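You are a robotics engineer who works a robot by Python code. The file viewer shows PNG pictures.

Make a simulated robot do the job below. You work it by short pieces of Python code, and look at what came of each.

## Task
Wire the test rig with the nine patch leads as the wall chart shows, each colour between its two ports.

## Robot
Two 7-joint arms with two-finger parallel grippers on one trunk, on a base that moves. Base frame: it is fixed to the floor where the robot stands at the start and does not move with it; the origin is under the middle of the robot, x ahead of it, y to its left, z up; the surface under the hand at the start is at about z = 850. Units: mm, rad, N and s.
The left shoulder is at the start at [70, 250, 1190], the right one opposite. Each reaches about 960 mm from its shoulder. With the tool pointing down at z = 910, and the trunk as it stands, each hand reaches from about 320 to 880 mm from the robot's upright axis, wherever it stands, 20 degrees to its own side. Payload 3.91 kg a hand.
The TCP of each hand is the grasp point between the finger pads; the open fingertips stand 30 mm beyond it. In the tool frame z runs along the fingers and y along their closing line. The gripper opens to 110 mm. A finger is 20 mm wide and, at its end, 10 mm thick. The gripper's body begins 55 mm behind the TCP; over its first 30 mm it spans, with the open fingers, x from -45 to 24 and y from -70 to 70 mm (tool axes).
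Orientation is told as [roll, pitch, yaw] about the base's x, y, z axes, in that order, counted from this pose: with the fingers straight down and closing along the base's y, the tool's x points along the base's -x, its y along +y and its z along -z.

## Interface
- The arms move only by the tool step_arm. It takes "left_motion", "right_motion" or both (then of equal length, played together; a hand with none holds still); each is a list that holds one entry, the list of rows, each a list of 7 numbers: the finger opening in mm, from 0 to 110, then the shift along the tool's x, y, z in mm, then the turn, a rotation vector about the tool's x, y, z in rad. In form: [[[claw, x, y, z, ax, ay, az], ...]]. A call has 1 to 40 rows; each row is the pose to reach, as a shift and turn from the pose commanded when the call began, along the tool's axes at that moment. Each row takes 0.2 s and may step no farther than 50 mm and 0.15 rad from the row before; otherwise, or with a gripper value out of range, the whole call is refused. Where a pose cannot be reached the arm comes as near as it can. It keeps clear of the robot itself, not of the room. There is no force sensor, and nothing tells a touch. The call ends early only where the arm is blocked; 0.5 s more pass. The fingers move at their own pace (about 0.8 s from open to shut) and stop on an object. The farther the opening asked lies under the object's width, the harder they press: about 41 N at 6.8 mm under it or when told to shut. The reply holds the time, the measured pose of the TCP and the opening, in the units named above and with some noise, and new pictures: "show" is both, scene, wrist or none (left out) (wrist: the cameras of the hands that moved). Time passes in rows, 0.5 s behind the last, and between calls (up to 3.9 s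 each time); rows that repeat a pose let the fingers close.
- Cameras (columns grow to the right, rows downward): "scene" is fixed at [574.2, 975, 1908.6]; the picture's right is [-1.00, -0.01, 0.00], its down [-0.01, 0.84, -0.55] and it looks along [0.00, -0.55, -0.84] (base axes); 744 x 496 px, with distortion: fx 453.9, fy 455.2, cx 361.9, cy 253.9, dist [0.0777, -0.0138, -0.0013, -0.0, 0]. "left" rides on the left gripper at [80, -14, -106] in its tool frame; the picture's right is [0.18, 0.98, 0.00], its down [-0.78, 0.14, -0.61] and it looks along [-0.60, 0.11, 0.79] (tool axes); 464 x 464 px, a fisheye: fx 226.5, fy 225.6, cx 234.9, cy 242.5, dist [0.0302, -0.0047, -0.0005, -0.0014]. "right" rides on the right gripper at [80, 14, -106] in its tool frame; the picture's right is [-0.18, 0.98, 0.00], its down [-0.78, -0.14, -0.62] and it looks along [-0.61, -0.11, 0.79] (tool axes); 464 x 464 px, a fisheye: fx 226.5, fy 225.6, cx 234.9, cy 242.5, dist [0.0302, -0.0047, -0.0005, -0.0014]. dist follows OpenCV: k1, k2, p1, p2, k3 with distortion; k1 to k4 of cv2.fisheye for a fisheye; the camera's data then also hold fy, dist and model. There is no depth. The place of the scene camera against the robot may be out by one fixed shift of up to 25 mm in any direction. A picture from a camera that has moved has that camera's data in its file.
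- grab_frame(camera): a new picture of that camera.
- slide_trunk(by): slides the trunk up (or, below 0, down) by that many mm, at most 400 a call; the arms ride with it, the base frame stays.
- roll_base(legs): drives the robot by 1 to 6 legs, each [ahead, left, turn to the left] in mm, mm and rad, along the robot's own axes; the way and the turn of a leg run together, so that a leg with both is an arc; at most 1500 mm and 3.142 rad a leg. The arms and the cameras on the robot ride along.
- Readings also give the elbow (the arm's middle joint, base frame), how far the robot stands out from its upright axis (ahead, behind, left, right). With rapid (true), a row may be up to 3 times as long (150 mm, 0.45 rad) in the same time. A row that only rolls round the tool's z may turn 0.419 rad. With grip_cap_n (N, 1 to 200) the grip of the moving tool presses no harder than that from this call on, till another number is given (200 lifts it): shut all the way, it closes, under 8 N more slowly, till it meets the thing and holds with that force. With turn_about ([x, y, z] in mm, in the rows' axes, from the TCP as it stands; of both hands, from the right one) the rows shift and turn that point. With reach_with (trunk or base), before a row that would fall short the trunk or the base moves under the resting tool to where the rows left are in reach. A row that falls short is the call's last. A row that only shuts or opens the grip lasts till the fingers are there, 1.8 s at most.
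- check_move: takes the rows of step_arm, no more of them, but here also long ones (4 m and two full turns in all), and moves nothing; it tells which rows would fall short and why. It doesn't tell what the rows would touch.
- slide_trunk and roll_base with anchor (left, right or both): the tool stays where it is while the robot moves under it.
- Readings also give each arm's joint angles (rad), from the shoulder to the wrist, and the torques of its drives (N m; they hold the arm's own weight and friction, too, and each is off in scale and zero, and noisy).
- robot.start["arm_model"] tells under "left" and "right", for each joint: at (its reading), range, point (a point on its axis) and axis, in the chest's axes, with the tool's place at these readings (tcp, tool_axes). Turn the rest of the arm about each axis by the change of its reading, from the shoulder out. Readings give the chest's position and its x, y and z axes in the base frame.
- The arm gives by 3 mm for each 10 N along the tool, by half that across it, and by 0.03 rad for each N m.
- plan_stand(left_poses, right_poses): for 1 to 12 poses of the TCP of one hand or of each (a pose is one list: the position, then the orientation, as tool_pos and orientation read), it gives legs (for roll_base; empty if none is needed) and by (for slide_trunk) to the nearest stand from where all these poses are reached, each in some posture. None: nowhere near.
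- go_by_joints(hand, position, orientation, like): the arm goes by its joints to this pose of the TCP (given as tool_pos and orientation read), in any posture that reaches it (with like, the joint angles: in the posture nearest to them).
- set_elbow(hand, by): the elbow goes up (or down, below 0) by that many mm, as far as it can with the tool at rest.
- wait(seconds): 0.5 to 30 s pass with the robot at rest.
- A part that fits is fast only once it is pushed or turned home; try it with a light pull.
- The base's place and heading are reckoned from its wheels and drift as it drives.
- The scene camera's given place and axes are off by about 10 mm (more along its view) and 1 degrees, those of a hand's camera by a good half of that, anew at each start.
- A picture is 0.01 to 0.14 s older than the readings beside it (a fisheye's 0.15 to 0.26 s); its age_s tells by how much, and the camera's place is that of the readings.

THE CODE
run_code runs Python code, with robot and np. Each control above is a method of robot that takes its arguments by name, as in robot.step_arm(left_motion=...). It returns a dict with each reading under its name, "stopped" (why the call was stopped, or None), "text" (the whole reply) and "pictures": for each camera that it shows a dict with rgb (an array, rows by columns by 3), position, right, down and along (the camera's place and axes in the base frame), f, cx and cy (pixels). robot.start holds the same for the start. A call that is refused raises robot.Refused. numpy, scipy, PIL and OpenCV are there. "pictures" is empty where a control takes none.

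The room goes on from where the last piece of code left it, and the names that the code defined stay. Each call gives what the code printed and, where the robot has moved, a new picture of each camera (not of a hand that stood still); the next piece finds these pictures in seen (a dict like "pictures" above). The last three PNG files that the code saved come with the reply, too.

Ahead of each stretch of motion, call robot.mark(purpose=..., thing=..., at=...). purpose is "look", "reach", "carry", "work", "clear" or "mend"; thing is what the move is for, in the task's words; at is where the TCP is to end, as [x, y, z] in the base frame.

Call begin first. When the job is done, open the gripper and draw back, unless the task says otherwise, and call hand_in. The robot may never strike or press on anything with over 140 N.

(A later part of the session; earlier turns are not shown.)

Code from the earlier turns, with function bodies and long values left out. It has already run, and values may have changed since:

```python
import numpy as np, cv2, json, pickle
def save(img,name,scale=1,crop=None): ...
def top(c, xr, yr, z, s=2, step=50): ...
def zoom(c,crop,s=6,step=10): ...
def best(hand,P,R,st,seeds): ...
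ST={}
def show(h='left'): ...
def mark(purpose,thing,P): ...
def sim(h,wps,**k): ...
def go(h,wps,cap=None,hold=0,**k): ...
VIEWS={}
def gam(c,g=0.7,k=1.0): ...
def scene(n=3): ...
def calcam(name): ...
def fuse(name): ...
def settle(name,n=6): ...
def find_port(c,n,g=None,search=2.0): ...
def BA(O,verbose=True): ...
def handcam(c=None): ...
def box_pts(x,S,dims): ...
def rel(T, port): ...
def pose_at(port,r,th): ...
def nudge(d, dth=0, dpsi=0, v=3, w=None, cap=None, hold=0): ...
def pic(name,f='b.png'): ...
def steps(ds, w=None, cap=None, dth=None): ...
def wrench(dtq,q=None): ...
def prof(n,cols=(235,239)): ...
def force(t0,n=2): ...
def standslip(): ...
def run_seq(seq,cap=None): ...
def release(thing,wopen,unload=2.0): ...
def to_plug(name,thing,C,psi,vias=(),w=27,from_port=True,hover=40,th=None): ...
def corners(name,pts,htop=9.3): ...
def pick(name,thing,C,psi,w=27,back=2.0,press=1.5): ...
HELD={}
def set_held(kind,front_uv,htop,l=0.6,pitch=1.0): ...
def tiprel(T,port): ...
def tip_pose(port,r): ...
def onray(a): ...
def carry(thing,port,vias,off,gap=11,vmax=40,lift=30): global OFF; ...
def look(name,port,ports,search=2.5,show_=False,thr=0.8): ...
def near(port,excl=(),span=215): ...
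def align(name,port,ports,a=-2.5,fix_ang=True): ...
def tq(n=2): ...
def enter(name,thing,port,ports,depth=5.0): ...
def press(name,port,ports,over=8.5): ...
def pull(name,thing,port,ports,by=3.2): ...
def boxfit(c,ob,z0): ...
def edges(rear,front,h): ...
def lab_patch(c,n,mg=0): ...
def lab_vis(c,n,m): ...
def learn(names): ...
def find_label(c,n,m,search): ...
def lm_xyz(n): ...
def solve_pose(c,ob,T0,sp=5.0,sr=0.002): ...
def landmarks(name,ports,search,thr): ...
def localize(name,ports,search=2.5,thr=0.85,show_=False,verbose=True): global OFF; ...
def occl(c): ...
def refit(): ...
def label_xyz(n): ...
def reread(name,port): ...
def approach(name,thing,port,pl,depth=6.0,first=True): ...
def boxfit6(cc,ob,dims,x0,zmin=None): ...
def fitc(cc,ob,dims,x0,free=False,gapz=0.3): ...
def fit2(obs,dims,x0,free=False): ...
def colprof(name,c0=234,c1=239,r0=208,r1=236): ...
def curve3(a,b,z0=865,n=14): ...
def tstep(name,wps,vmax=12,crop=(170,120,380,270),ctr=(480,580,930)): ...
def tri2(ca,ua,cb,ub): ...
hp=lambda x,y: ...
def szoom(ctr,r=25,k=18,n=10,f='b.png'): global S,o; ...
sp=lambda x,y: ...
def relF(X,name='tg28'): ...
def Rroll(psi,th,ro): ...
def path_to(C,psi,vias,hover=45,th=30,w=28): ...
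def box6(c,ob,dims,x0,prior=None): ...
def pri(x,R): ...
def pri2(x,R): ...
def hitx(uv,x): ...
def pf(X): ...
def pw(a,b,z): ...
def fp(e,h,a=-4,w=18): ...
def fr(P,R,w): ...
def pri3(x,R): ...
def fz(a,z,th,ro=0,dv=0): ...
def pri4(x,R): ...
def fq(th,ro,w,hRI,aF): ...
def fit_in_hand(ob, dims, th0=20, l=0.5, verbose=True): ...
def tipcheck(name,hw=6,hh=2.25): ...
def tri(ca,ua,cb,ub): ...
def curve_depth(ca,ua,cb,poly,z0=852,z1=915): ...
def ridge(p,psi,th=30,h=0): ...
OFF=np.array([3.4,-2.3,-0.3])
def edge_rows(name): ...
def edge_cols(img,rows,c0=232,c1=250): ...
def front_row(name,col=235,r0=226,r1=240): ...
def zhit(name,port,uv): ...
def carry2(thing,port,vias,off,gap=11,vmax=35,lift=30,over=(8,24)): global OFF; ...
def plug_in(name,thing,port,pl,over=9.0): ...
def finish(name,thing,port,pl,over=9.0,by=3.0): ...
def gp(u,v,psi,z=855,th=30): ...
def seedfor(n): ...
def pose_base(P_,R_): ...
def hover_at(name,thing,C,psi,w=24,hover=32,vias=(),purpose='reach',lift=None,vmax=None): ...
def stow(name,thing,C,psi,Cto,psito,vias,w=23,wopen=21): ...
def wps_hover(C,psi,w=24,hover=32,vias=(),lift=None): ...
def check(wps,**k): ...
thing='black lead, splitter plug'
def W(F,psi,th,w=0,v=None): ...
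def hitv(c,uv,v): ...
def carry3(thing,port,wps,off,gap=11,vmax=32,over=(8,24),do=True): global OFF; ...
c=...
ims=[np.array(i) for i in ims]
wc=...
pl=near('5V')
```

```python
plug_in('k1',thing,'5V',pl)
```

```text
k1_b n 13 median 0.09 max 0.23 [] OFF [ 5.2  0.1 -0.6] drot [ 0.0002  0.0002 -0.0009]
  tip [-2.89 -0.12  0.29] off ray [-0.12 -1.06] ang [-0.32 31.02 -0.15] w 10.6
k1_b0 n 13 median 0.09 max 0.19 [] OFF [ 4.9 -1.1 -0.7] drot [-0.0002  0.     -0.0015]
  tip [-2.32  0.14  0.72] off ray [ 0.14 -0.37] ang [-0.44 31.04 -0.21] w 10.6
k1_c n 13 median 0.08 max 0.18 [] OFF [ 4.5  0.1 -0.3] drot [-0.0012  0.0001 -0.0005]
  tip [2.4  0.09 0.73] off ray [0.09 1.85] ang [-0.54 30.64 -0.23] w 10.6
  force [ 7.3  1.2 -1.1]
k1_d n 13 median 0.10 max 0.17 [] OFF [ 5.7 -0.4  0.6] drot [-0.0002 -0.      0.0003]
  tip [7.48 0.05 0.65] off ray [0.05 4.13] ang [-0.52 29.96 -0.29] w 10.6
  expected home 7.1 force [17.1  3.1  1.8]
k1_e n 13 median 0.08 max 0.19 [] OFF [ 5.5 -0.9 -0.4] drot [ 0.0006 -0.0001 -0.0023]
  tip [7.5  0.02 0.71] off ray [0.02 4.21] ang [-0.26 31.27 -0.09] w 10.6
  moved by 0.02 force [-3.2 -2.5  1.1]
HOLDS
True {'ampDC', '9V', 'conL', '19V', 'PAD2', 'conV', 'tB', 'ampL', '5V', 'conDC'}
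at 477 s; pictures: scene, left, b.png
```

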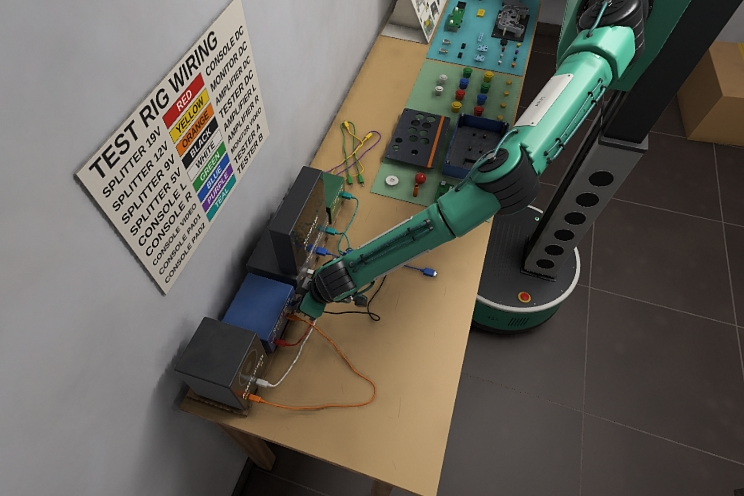

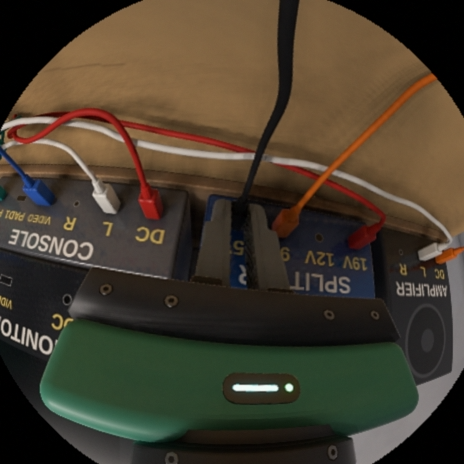

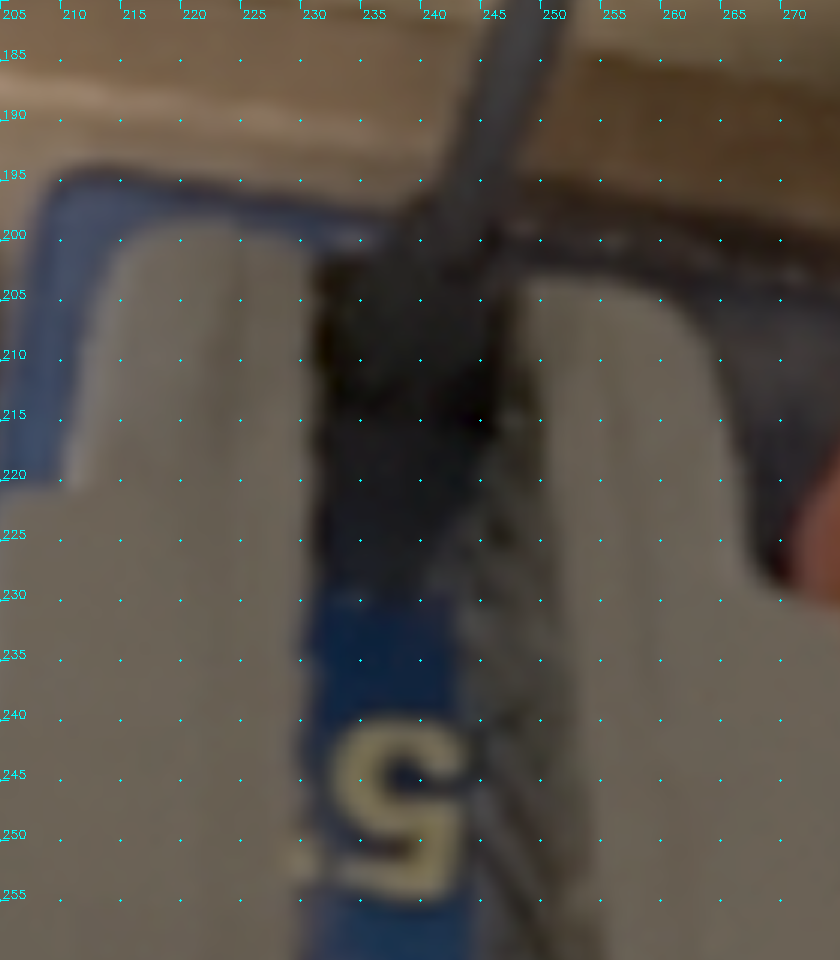

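```python
print(zhit('k1_e','5V',(235,230.0)))
S=scene(8); save(top(gam(S),(200,640),(200,720),852,2.2,50),'a.png')
```

```text
[0.   1.67 4.99]
at 477 s; pictures: a.png
```

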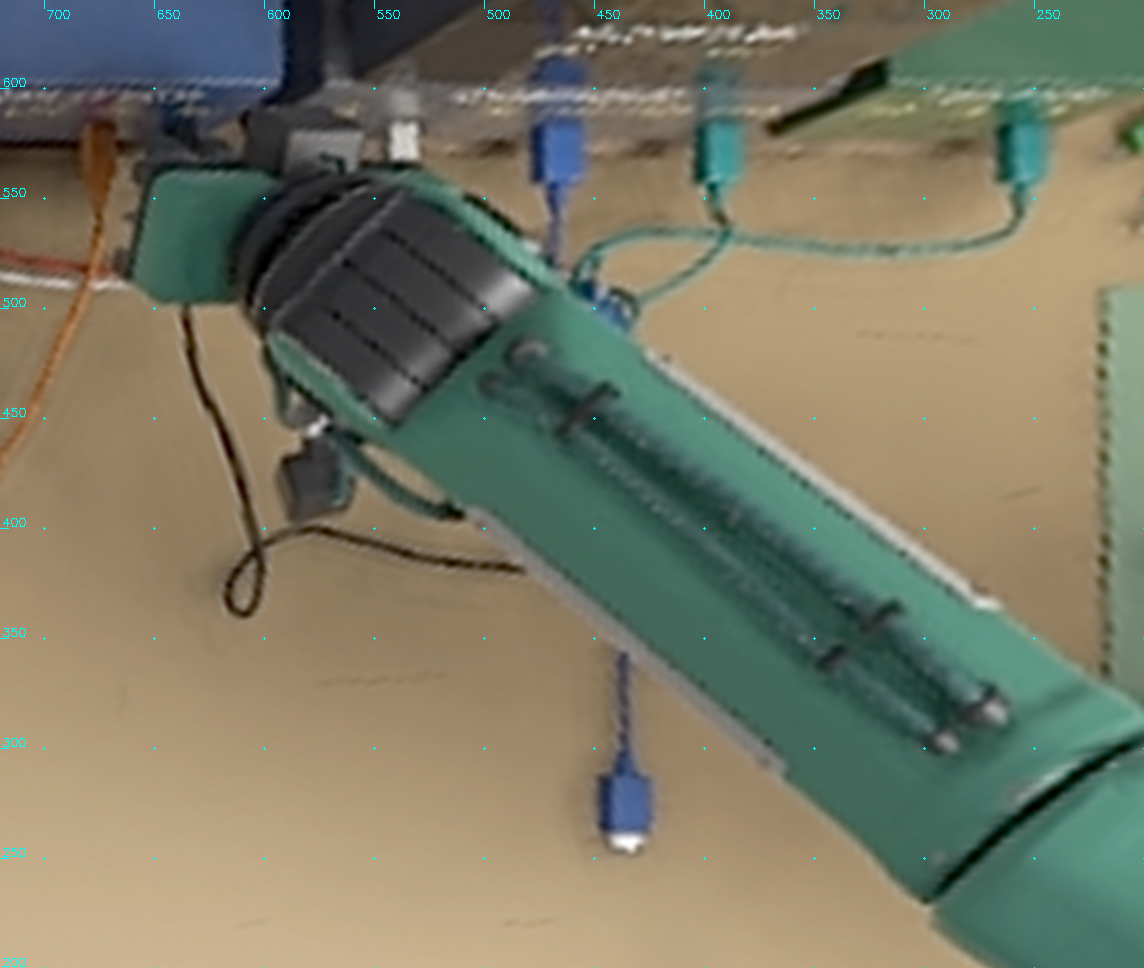

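```python
release(thing,21)
thing='black lead, tester plug'
to_plug('k2',thing,(378,310),-92,vias=[((470,560,960),-30),((400,420,960),-75)],w=24,hover=65)
save(zoom(gam(VIEWS['k2_pre'],0.6),(150,40,330,230),6,10),'b.png')
```

```text
sim rows 18 q end [ 0.61  1.51 -1.23  1.77  2.02 -0.93 -1.67] min margin 0.47 err 0.0
left t 482.4 P [377.6 327.5 946.6] G [377.  312.6 920.6] psi,th,roll [-92.42  29.79   0.1 ] w 23.7 q [ 1.    1.52 -1.64  1.79  2.03 -0.91 -1.68] el [  89.  497. 1329.] chest z 1349.0
at 483 s; pictures: scene, left, b.png
```

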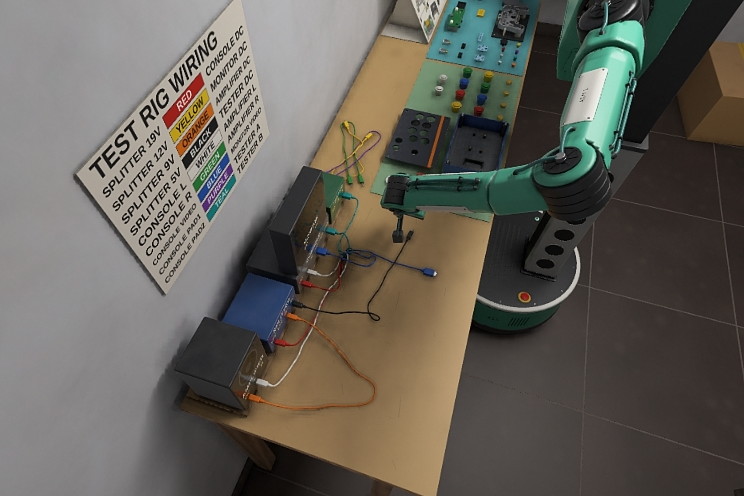

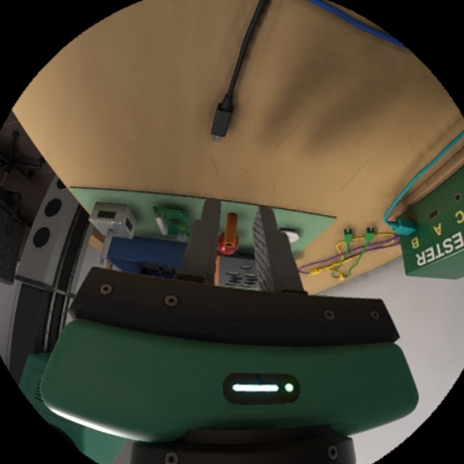

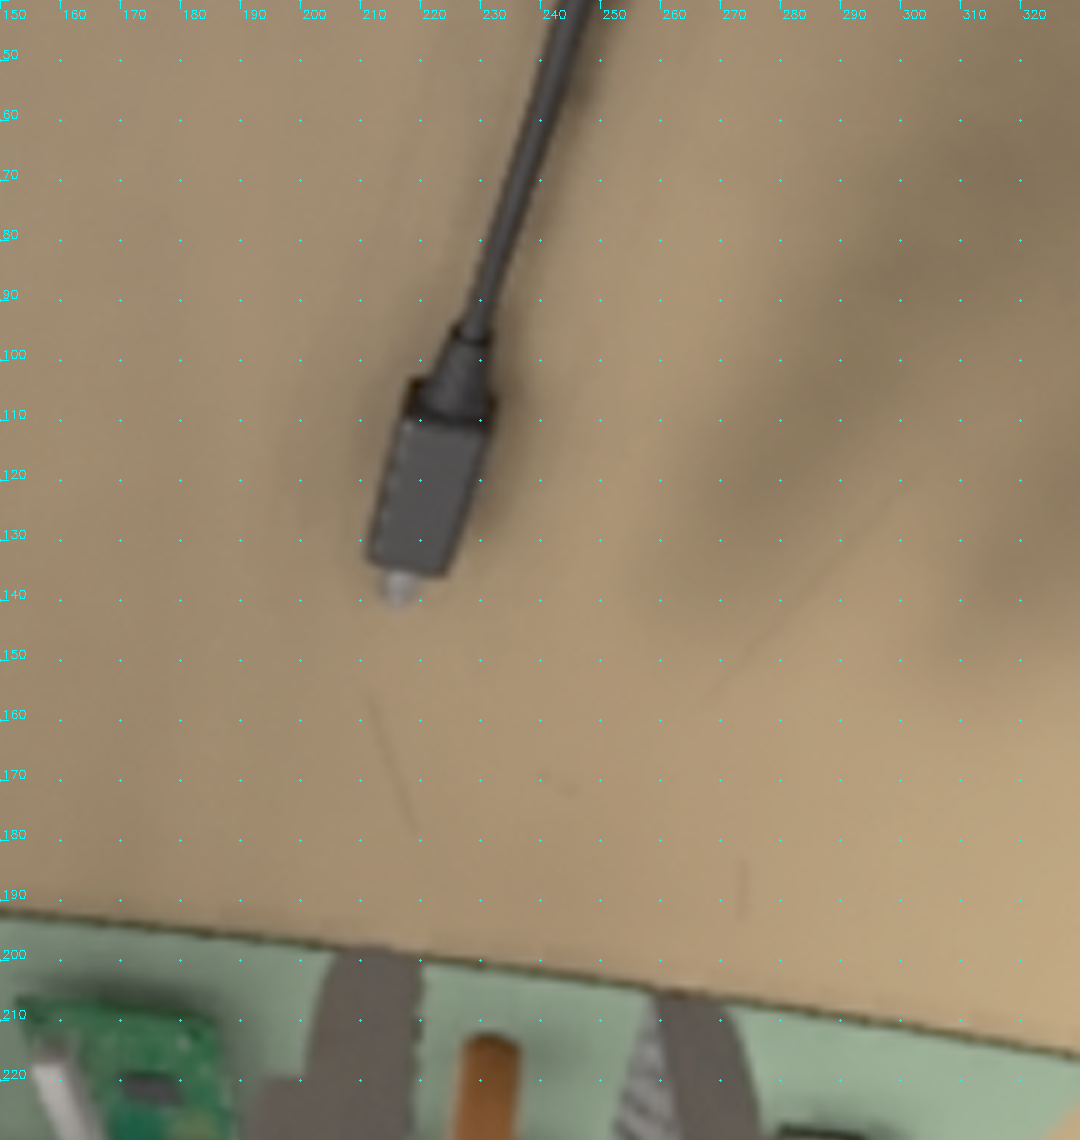

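```python
C,psi=corners('k2_pre',[(217.2,109.6),(232.0,112.2),(211.0,133.4),(224.3,136.2)],9.3)
pick('k2',thing,C,psi,w=23)
print(colprof('k2_grip').round(0))
```

```text
C [357.5 339.  859.3] psi -98.2 L 23.9 W 10.5 10.5
left t 485.0 P [360.1 356.3 881. ] G [358.  341.5 855. ] psi,th,roll [-98.03  29.97  -0.  ] w 23.7 q [ 0.9   1.44 -1.68  1.62  2.12 -0.88 -1.95] el [ 112.  494. 1305.] chest z 1349.0
F cmd [357.81 340.98 853.5 ] F meas [357.54 341.73 855.02] [-98.04  30.04  -0.01] [ 7.26 13.71  6.65  0.58 -0.07  0.08  0.18]
grip [358.21 340.59 855.43] [-98.02  30.12   0.02] w 10.7
[  5.   5.   6.   5.   4.   3.   5.  14.  21.  23.  24.  25.  26.  27.  29.  30.  31.  32.  33.  34.  34.  33.  39.  65.  91. 103. 103. 102.]
at 486 s; pictures: scene, left, a.png
```

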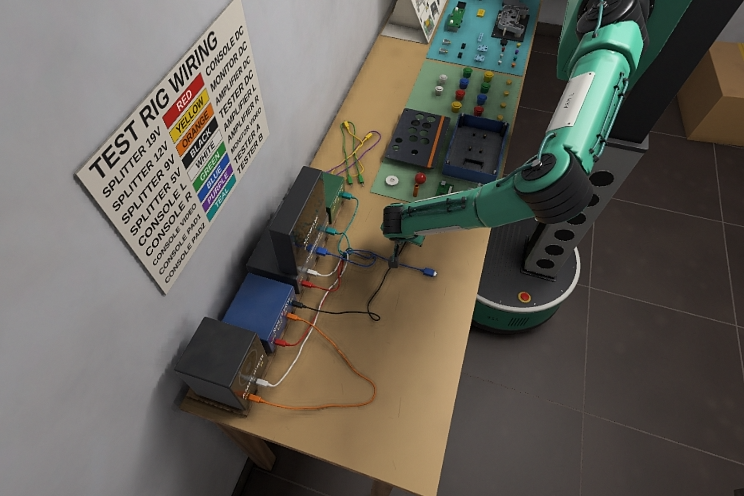

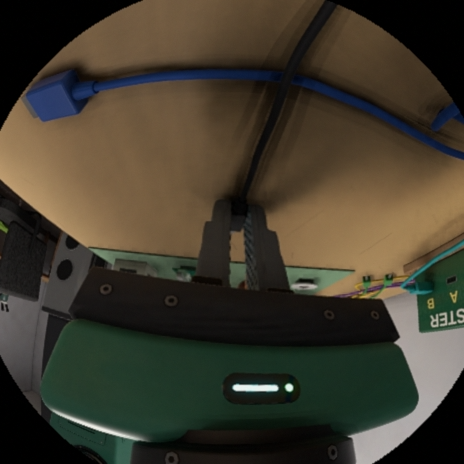

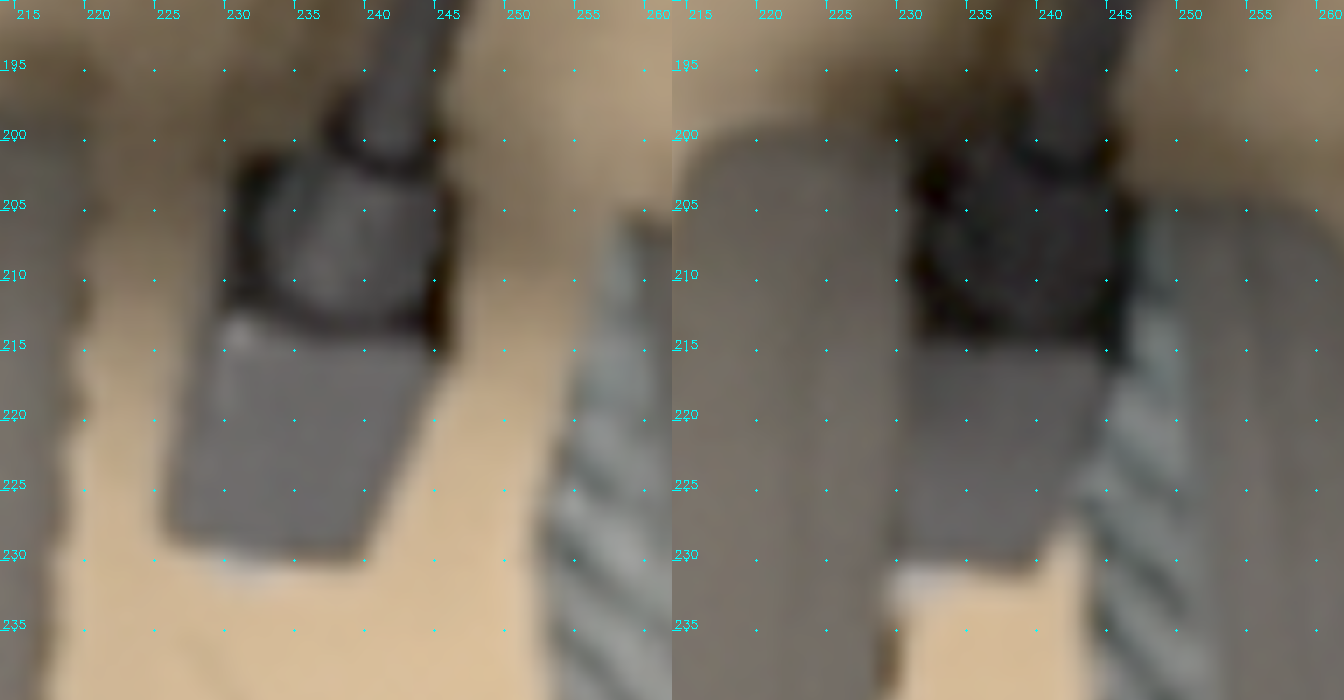

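```python
set_held('DC',(236,231.0),3.3,pitch=1)
fuse('k2_grip')
carry2(thing,'tDC',[((430,335,925),-58),((500,345,928),-15)],(4,-6,0),gap=13)
pl=near('tDC'); print(pl)
r=look('k2_a','tDC',pl,7,True); pic('k2_a')
```

```text
shoulder a 19.5 tip [28.18  0.6  -1.65] slope 0.46
sim rows 20 q end [ 0.64  1.33 -1.22  1.75  0.83 -0.62  0.76] min margin 0.66 err 0.0
left t 490.3 P [523.4 355.9 914.2] G [538.8 356.2 888.5] psi,th,roll [ 0.66 30.88  0.15] w 10.5 q [ 0.94  1.34 -1.58  1.76  0.78 -0.57  0.88] el [ 146.  485. 1288.] chest z 1350.0
['conR', 'PAD1', 'tA']
k2_a n 6 median 0.11 max 0.15 [] OFF [ 4.6 -9.9  0.1] drot [0.0002 0.0004 0.0007]
  tip [-12.38  -2.21   2.9 ] off ray [-2.21 -2.81] ang [ 0.16 30.97  0.09] w 10.5
at 491 s; pictures: scene, left, ports.png, b.png
```

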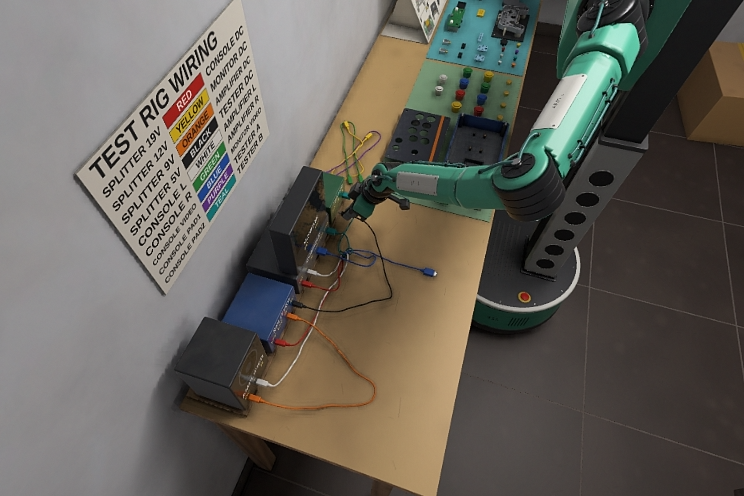

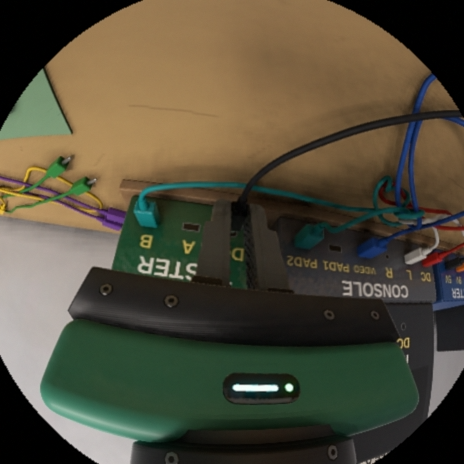

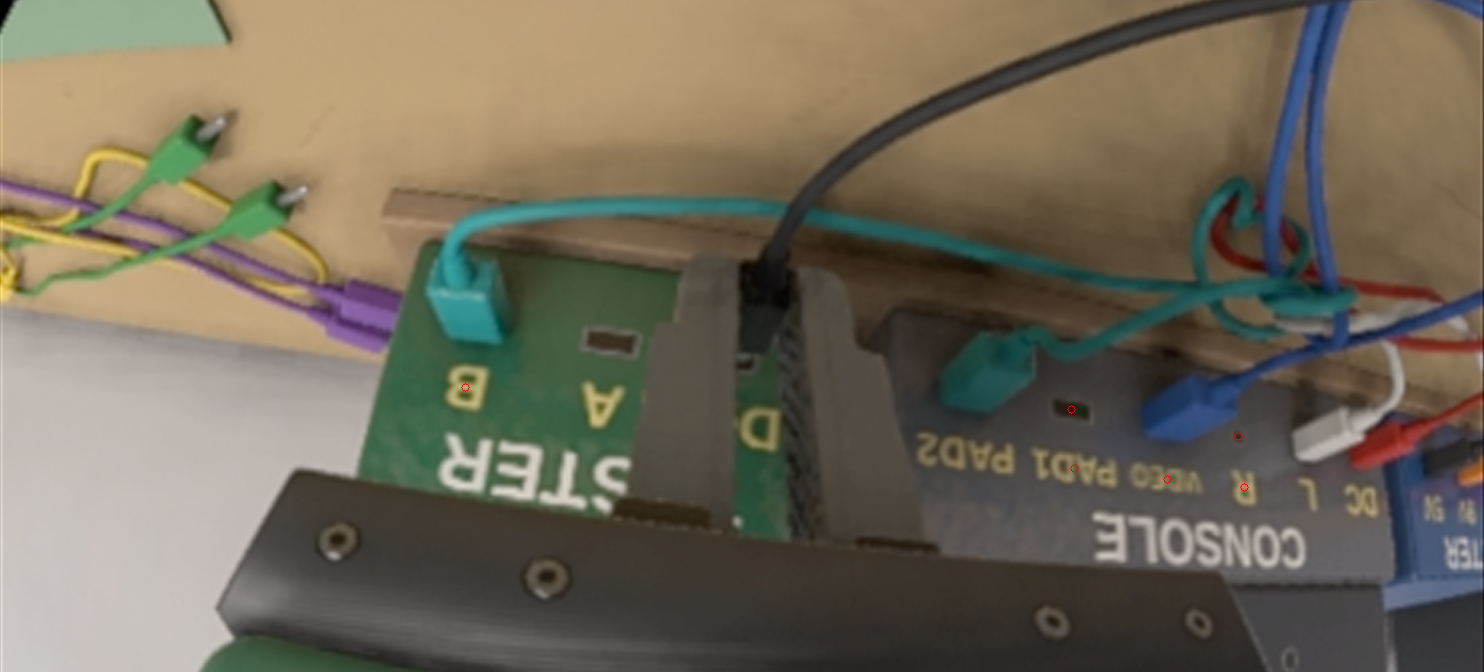

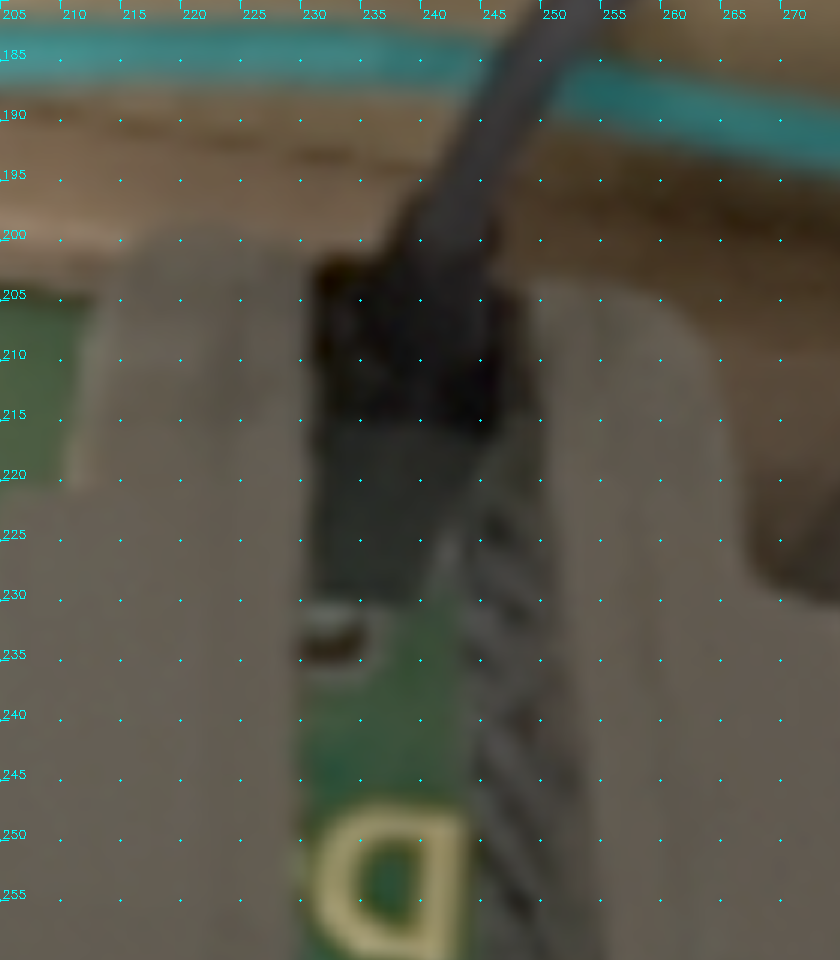

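```python
plug_in('k2',thing,'tDC',pl)
```

```text
k2_b n 10 median 0.08 max 0.12 [] OFF [ 6.3 -9.4 -0.3] drot [ 0.0002  0.0002 -0.    ]
  tip [-1.84 -0.06  0.33] off ray [-0.06 -0.52] ang [ 0.22 31.03  0.11] w 10.5
k2_c n 10 median 0.08 max 0.18 [] OFF [ 5.5 -8.8 -0.1] drot [-0.0004  0.0004 -0.    ]
  tip [ 3.08  0.07 -0.3 ] off ray [0.07 1.12] ang [ 0.4  30.64  0.18] w 10.5
  force [ 6.2 -1.2 -1.1]
k2_d n 10 median 0.08 max 0.19 [] OFF [ 5.8 -8.8  0.2] drot [0.0006 0.0001 0.0004]
  tip [ 8.72  0.07 -0.28] off ray [0.07 3.74] ang [ 0.35 29.99  0.16] w 10.5
  expected home 9.3 force [18.1  0.1 -3.4]
k2_e n 10 median 0.08 max 0.20 [] OFF [ 6.5 -9.4 -0.2] drot [0.     0.0004 0.0001]
  tip [ 8.55  0.06 -0.14] off ray [0.06 3.81] ang [ 0.27 31.31  0.2 ] w 10.5
  moved by -0.17 force [-4.8 -1.5  0.1]
HOLDS
True {'ampDC', '9V', 'conL', '19V', 'tDC', 'PAD2', 'conV', 'tB', 'ampL', '5V', 'conDC'}
at 497 s; pictures: scene, left, b.png
```

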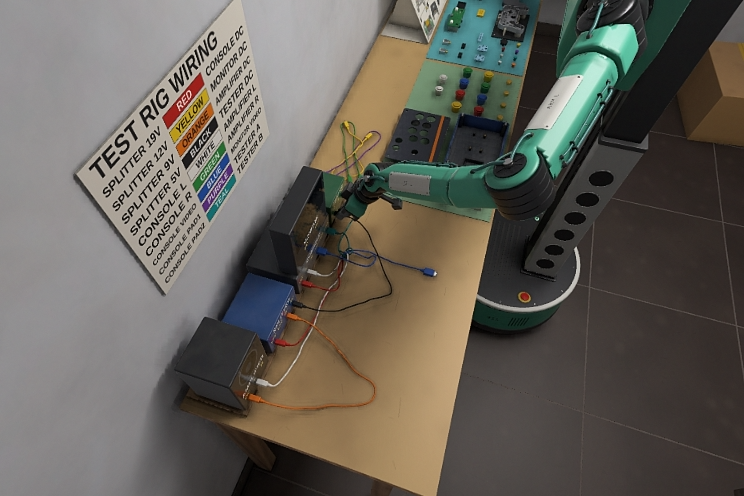

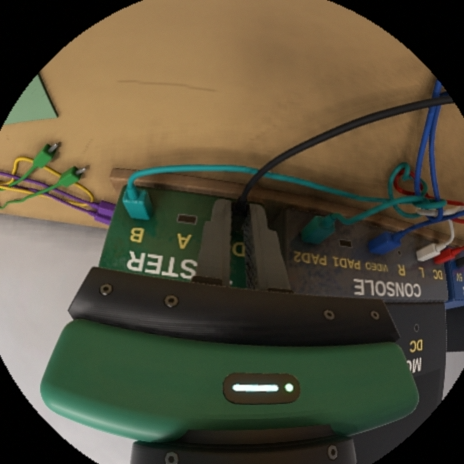

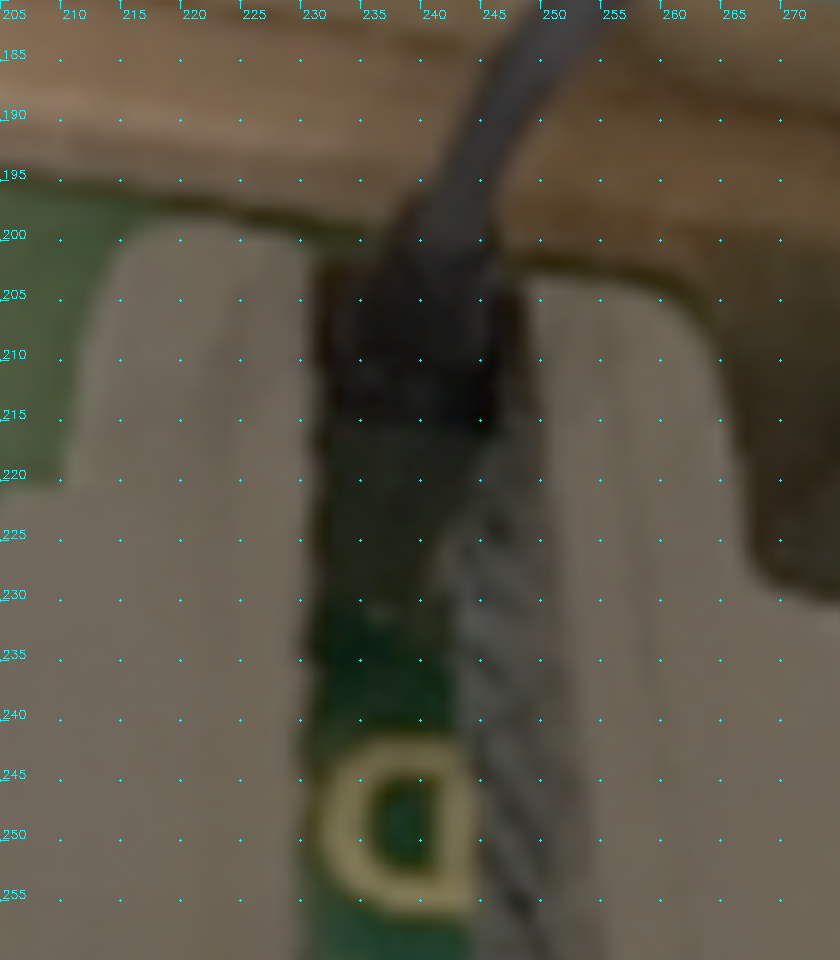

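```python
print(zhit('k2_e','tDC',(235,231.0)))
save(zoom(gam(VIEWS['k0'],0.6),(235,110,464,250),6,20),'a.png')
save(top(gam(calcam('k0') if False else dict(calcam('k0'),rgb=VIEWS['k0']['rgb']),0.6),(520,720),(-80,260),853,4,20),'b.png')
save(zoom(gam(VIEWS['k2_a'],0.6),(0,130,140,250),8,20),'c.png')
```

```text
[0.   1.78 4.62]
at 497 s; pictures: a.png, b.png, c.png
```

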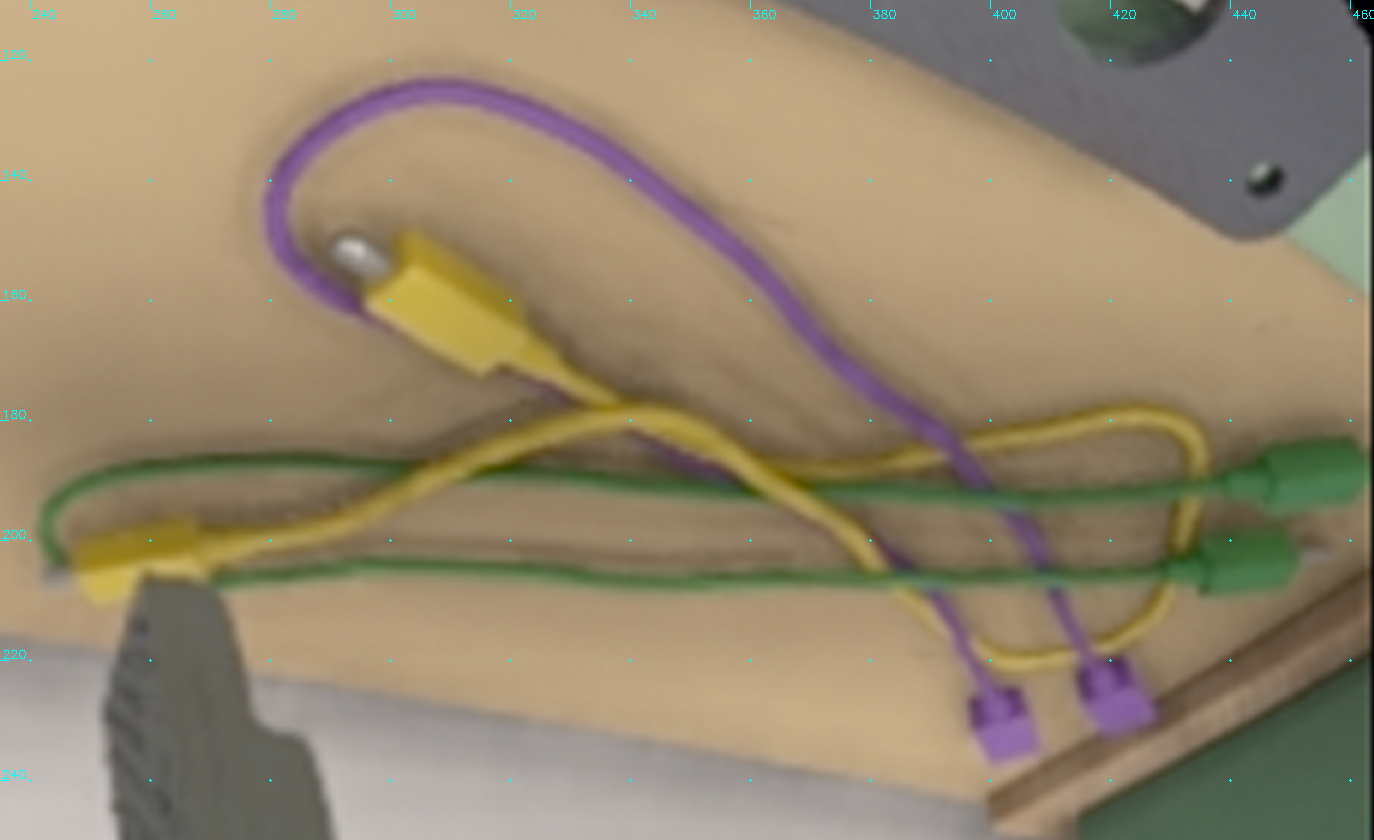

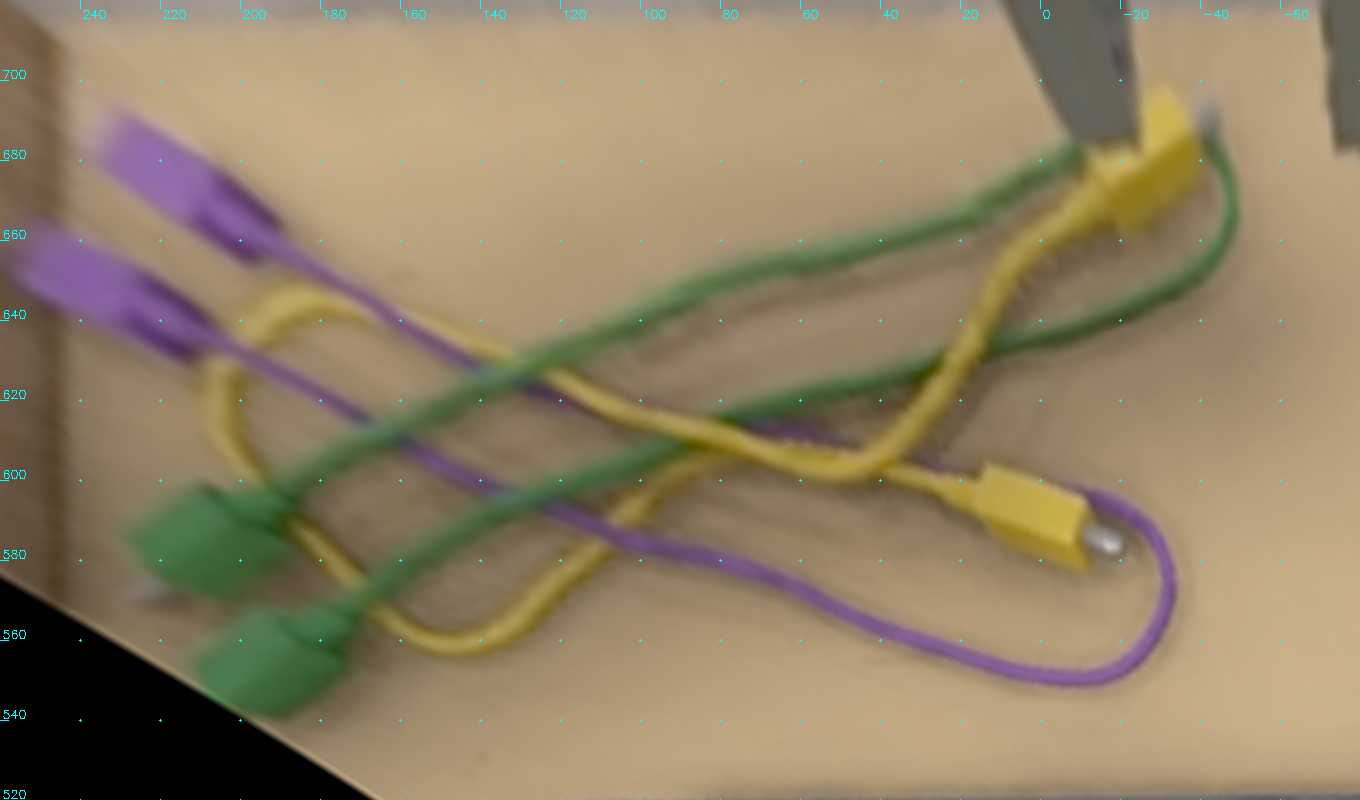

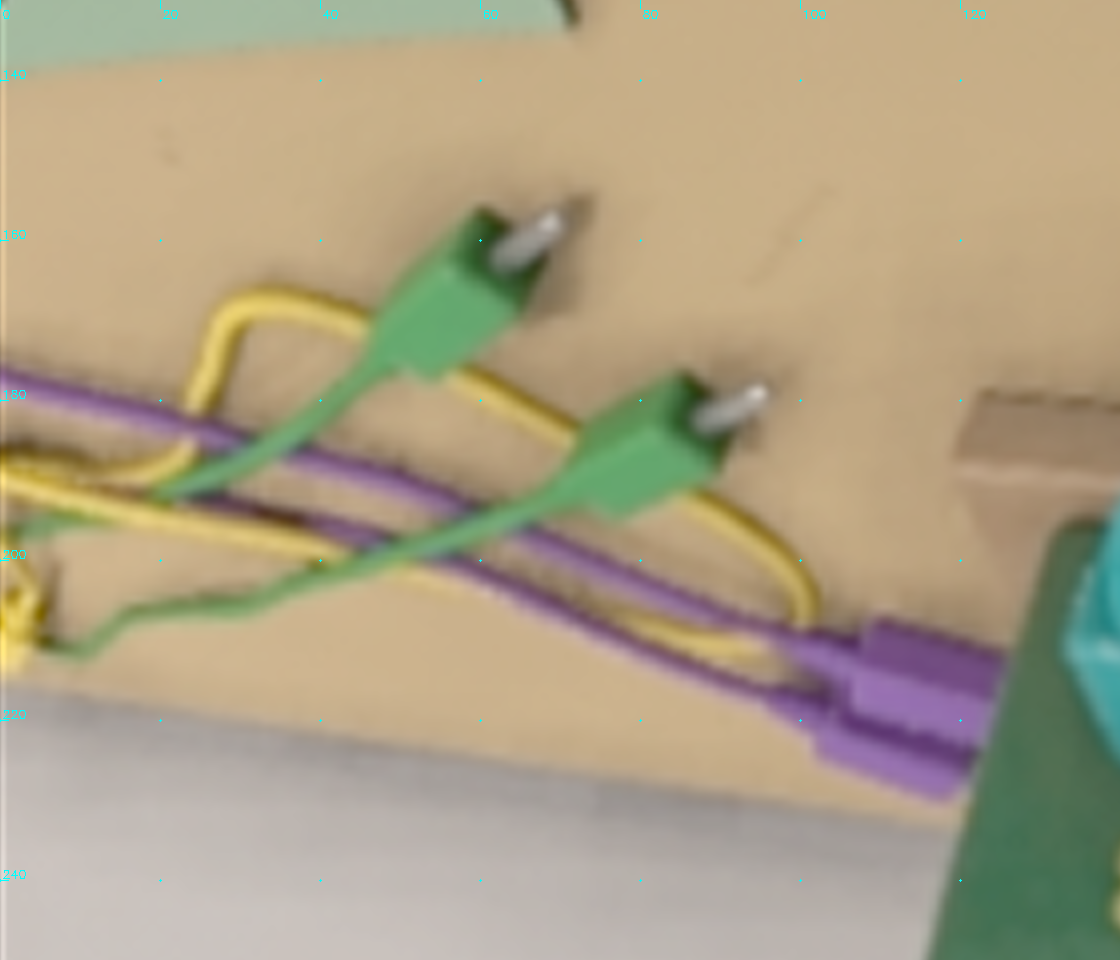

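```python
seeds=[[0.9,0.5,-1.4,1.8,0.5,-1.4,1.3],[0.87,-0.14,-1.17,0.89,0.53,-1.94,2.74],[1.0,1.5,-1.6,1.8,2.0,-0.9,-1.7],[1.17,1.3,-1.9,0.9,2.5,-0.5,-0.9],[0.9,0.3,-1.3,1.3,0.6,-1.5,0]]
seeds=[np.array(x) for x in seeds]
tests=dict(P1=gp(635,210,75),P1b=gp(635,210,60),P2=gp(668,203,70),Y1=gp(592,3,-105),Y2=gp(678,-25,-62),Yhi=gp(600,100,0,1480,70),Phi=gp(600,60,60,1100,35),ampR=gp(560,827,0,885,31),monV=gp(560,467,0,962,31),blue=gp(275,438,-180),tA=gp(560,313,0,885,31))
for st in [(-10,157,0.155,1349),(-10,157,0,1349),(-10,60,0,1349)]:
    print(st)
    for k,(P_,R_) in tests.items():
        o_=best('left',P_,R_,st,seeds); print('  ',k,np.round(o_[0],2),'err %.1f'%o_[1],'margin %.2f'%o_[3].min())
```

```text
(-10, 157, 0.155, 1349)
   P1 [ 1.   -0.22 -1.46  0.76  0.59 -1.63  2.2 ] err 0.0 margin 0.19
   P1b [ 0.98 -0.13 -1.48  0.94  0.53 -1.59  2.04] err 0.0 margin 0.28
   P2 [ 1.03 -0.31 -1.44  0.56  0.56 -1.52  2.05] err 0.0 margin 0.10
   Y1 [ 0.99 -0.24 -1.39  0.68  1.47 -1.11 -1.22] err 0.0 margin 0.16
   Y2 [ 1.02 -0.4  -1.41  0.44  1.26 -0.79 -0.49] err 0.0 margin 0.00
   Yhi [ 2.14  0.05 -1.57  1.73  0.91 -1.49  1.6 ] err 0.0 margin 0.46
   Phi [ 1.53 -0.4  -1.74  0.98  1.17 -1.83  2.27] err 12.1 margin 0.00
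   ampR [ 0.89  1.12 -1.32  1.22  1.48 -0.59 -0.1 ] err 0.0 margin 1.18
   monV [ 0.73  0.81 -1.05  1.92  0.62 -1.25  0.85] err 0.0 margin 0.59
   blue [ 0.98  0.83 -1.71  1.92  1.43 -1.48 -2.17] err 0.0 margin 0.53
   tA [ 0.85  0.51 -1.42  1.77  0.42 -1.26  1.19] err 0.0 margin 0.74
(-10, 157, 0, 1349)
   P1 [ 1.02  0.02 -1.48  1.    0.68 -1.7   2.34] err 0.0 margin 0.31
   P1b [ 0.99  0.09 -1.49  1.14  0.6  -1.65  2.16] err 0.0 margin 0.36
   P2 [ 1.03 -0.03 -1.46  0.86  0.65 -1.62  2.2 ] err 0.0 margin 0.37
   Y1 [ 0.98  0.01 -1.38  0.94  1.45 -1.07 -1.06] err 0.0 margin 0.41
   Y2 [ 1.02 -0.1  -1.43  0.8   1.15 -0.81 -0.21] err 0.0 margin 0.30
   Yhi [ 2.18  0.21 -1.63  1.84  0.95 -1.56  1.66] err 0.0 margin 0.45
   Phi [ 1.62 -0.22 -1.84  1.17  1.33 -1.79  2.42] err 0.0 margin 0.18
   ampR [ 0.39  1.29 -0.83  1.31  1.47 -0.57 -0.1 ] err 0.0 margin 1.20
   monV [ 0.59  1.01 -0.95  2.03  0.61 -1.21  0.95] err 0.0 margin 0.48
   blue [ 0.83  1.02 -1.59  2.01  1.39 -1.44 -2.13] err 0.0 margin 0.50
   tA [ 0.57  0.62 -1.08  1.89  0.31 -1.34  1.09] err 0.0 margin 0.63
(-10, 60, 0, 1349)
   P1 [ 1.01  0.25 -1.48  1.2   0.69 -1.68  2.32] err 0.0 margin 0.33
   P1b [ 0.98  0.31 -1.48  1.32  0.6  -1.62  2.12] err 0.0 margin 0.39
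   P2 [ 1.03  0.2  -1.47  1.08  0.66 -1.61  2.18] err 0.0 margin 0.39
   Y1 [ 0.96  0.23 -1.37  1.14  1.48 -1.09 -1.09] err 0.0 margin 0.63
   Y2 [ 1.01  0.14 -1.44  1.05  1.17 -0.82 -0.2 ] err 0.0 margin 0.55
   Yhi [ 2.14  0.46 -1.6   2.02  0.91 -1.54  1.58] err 0.0 margin 0.46
   Phi [ 1.71  0.   -1.93  1.46  1.38 -1.72  2.48] err 0.0 margin 0.29
   ampR [ 0.55  1.24 -0.93  0.95  1.87 -0.64 -0.6 ] err 0.0 margin 0.92
   monV [ 0.48  1.19 -0.83  1.96  0.76 -1.01  0.79] err 0.0 margin 0.55
   blue [ 0.76  1.2  -1.51  1.96  1.4  -1.42 -2.38] err 0.0 margin 0.56
   tA [ 0.5   0.82 -0.98  1.92  0.41 -1.2   1.  ] err 0.0 margin 0.60
at 497 s; pictures: none, as the robot has not moved
```

```python
release(thing,21)
thing='green lead, amplifier plug'
to_plug('g1',thing,(555,187),118,vias=[((535,290,940),35),((542,215,930),90)],w=23,hover=32)
save(zoom(gam(VIEWS['g1_pre'],0.6),(170,110,300,230),9,10),'b.png')
```

```text
sim rows 21 q end [ 0.93  0.63 -1.27  1.4   0.91 -1.88  2.79] min margin 0.08 err 0.0
left t 502.6 P [562.7 173.2 912.2] G [555.6 186.7 886.3] psi,th,roll [117.74  30.48  -0.1 ] w 22.8 q [ 0.92  0.64 -1.27  1.42  0.9  -1.89  2.79] el [ 330.  322. 1153.] chest z 1348.0
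at 503 s; pictures: scene, left, b.png
```

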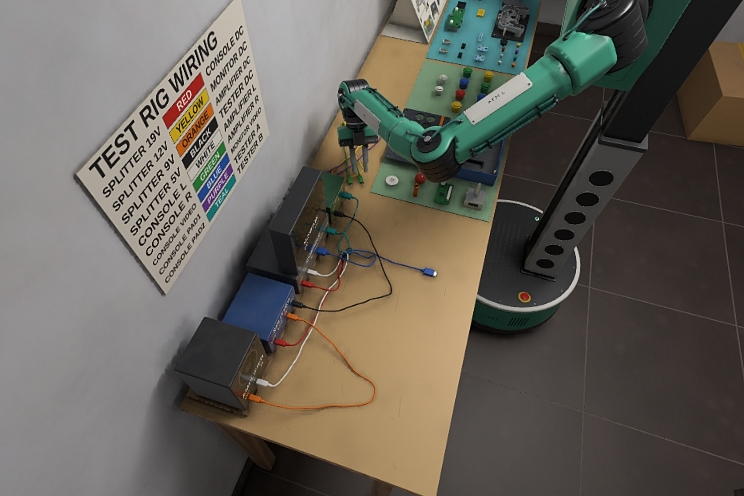

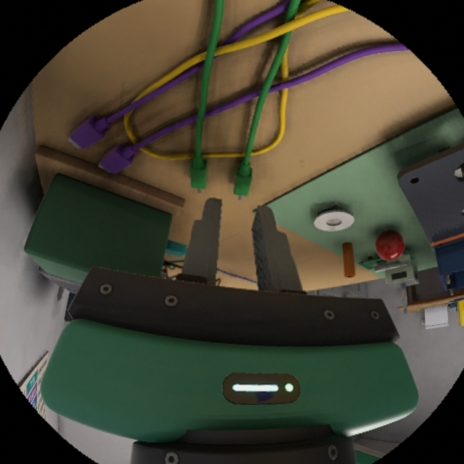

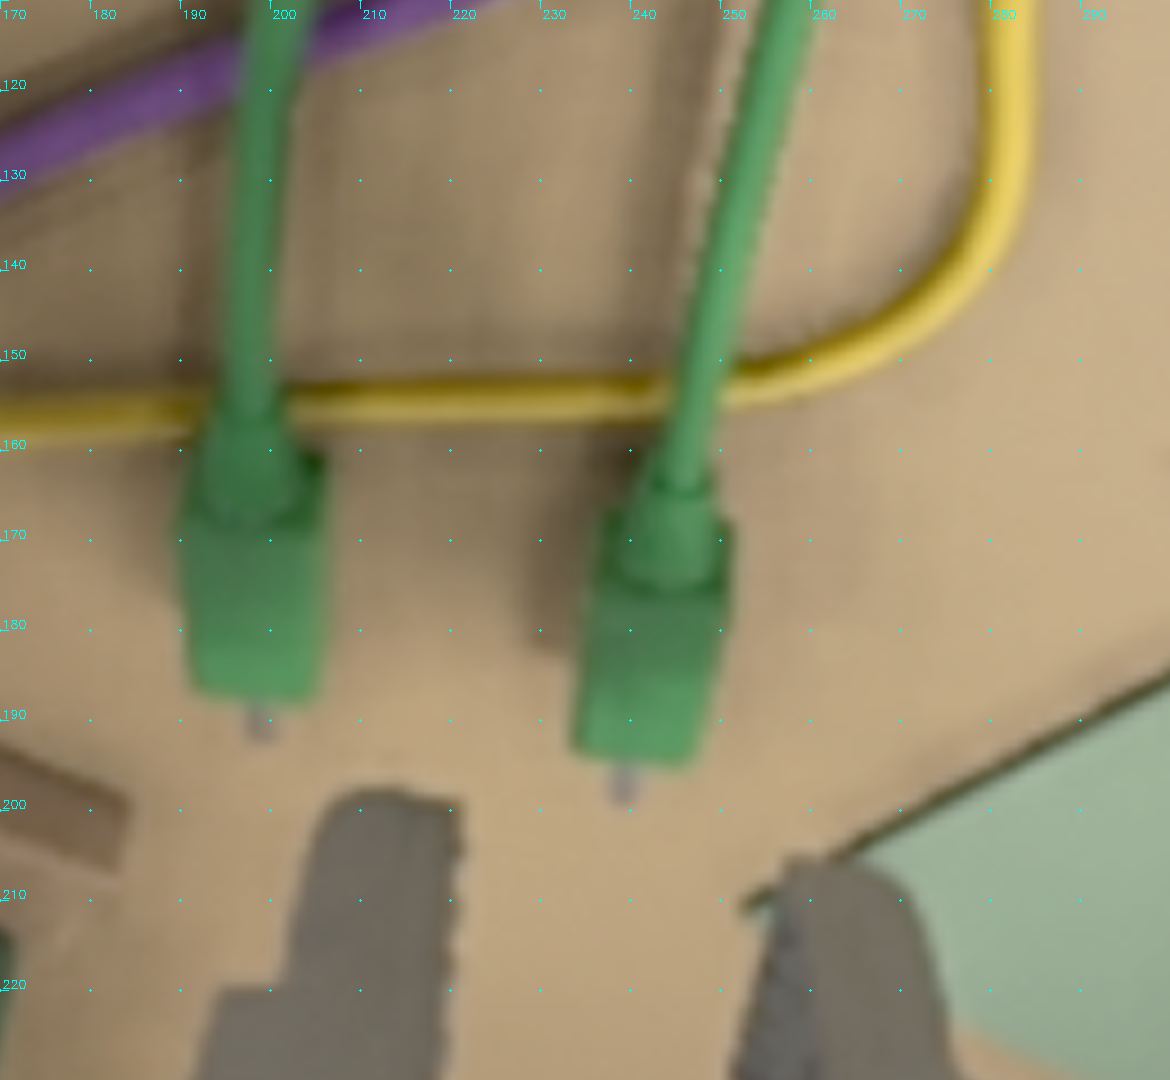

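```python
C,psi=corners('g1_pre',[(235.5,174.5),(251.5,176.5),(233.2,193.6),(247.2,195.6)],10)
C2,psi2=corners('g1_pre',[(189.6,168.2),(206.5,169.5),(191.2,187.0),(205.2,188.5)],10)
P_,R_=gp(C[0],C[1],psi); sim('left',[(P_,R_,23)])
pick('g1',thing,C,psi,w=22)
print(colprof('g1_grip').round(0)); print(VIEWS['g1_grip']['rgb'][208:236,234:239].astype(float).mean(1).round(0).T)
```

```text
C [554.3 186.9 860. ] psi 122.5 L 24.4 W 11.3 11.2
C [583.3 202.1 860. ] psi 119.1 L 23.2 W 12.0 11.1
sim rows 2 q end [ 0.89  0.6  -1.26  1.32  0.9  -1.84  2.82] min margin 0.15 err 0.0
left t 504.6 P [562.9 172.  881.9] G [554.9 184.6 855.8] psi,th,roll [122.3   29.68   0.15] w 22.9 q [ 0.88  0.6  -1.25  1.33  0.89 -1.84  2.82] el [ 327.  309. 1141.] chest z 1348.0
F cmd [555.34 185.18 853.5 ] F meas [555.22 185.   854.97] [122.28  29.72   0.15] [20.33  5.63  7.91  3.91 -0.35 -0.11  0.12]
grip [554.76 184.53 854.94] [122.57  29.83   0.03] w 10.8
[ 25.  26.  25.  25.  23.  19.  14.  17.  33.  44.  48.  49.  50.  51.  52.  55.  59.  64.  68.  69.  70.  70.  74.  89. 105. 114. 116. 116.]
[[ 19.  19.  19.  19.  17.  14.   9.  11.  24.  32.  35.  36.  36.  37.  37.  39.  41.  45.  47.  48.  48.  51.  62.  91. 122. 141. 149. 150.]
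 [ 43.  44.  44.  42.  39.  34.  29.  33.  52.  66.  73.  75.  76.  78.  80.  85.  91.  99. 104. 107. 107. 106. 105. 112. 118. 120. 119. 119.]
 [ 13.  14.  13.  13.  12.   9.   5.   8.  23.  33.  36.  37.  38.  38.  39.  41.  45.  49.  52.  53.  53.  53.  54.  64.  75.  80.  81.  80.]]
at 506 s; pictures: scene, left, a.png
```

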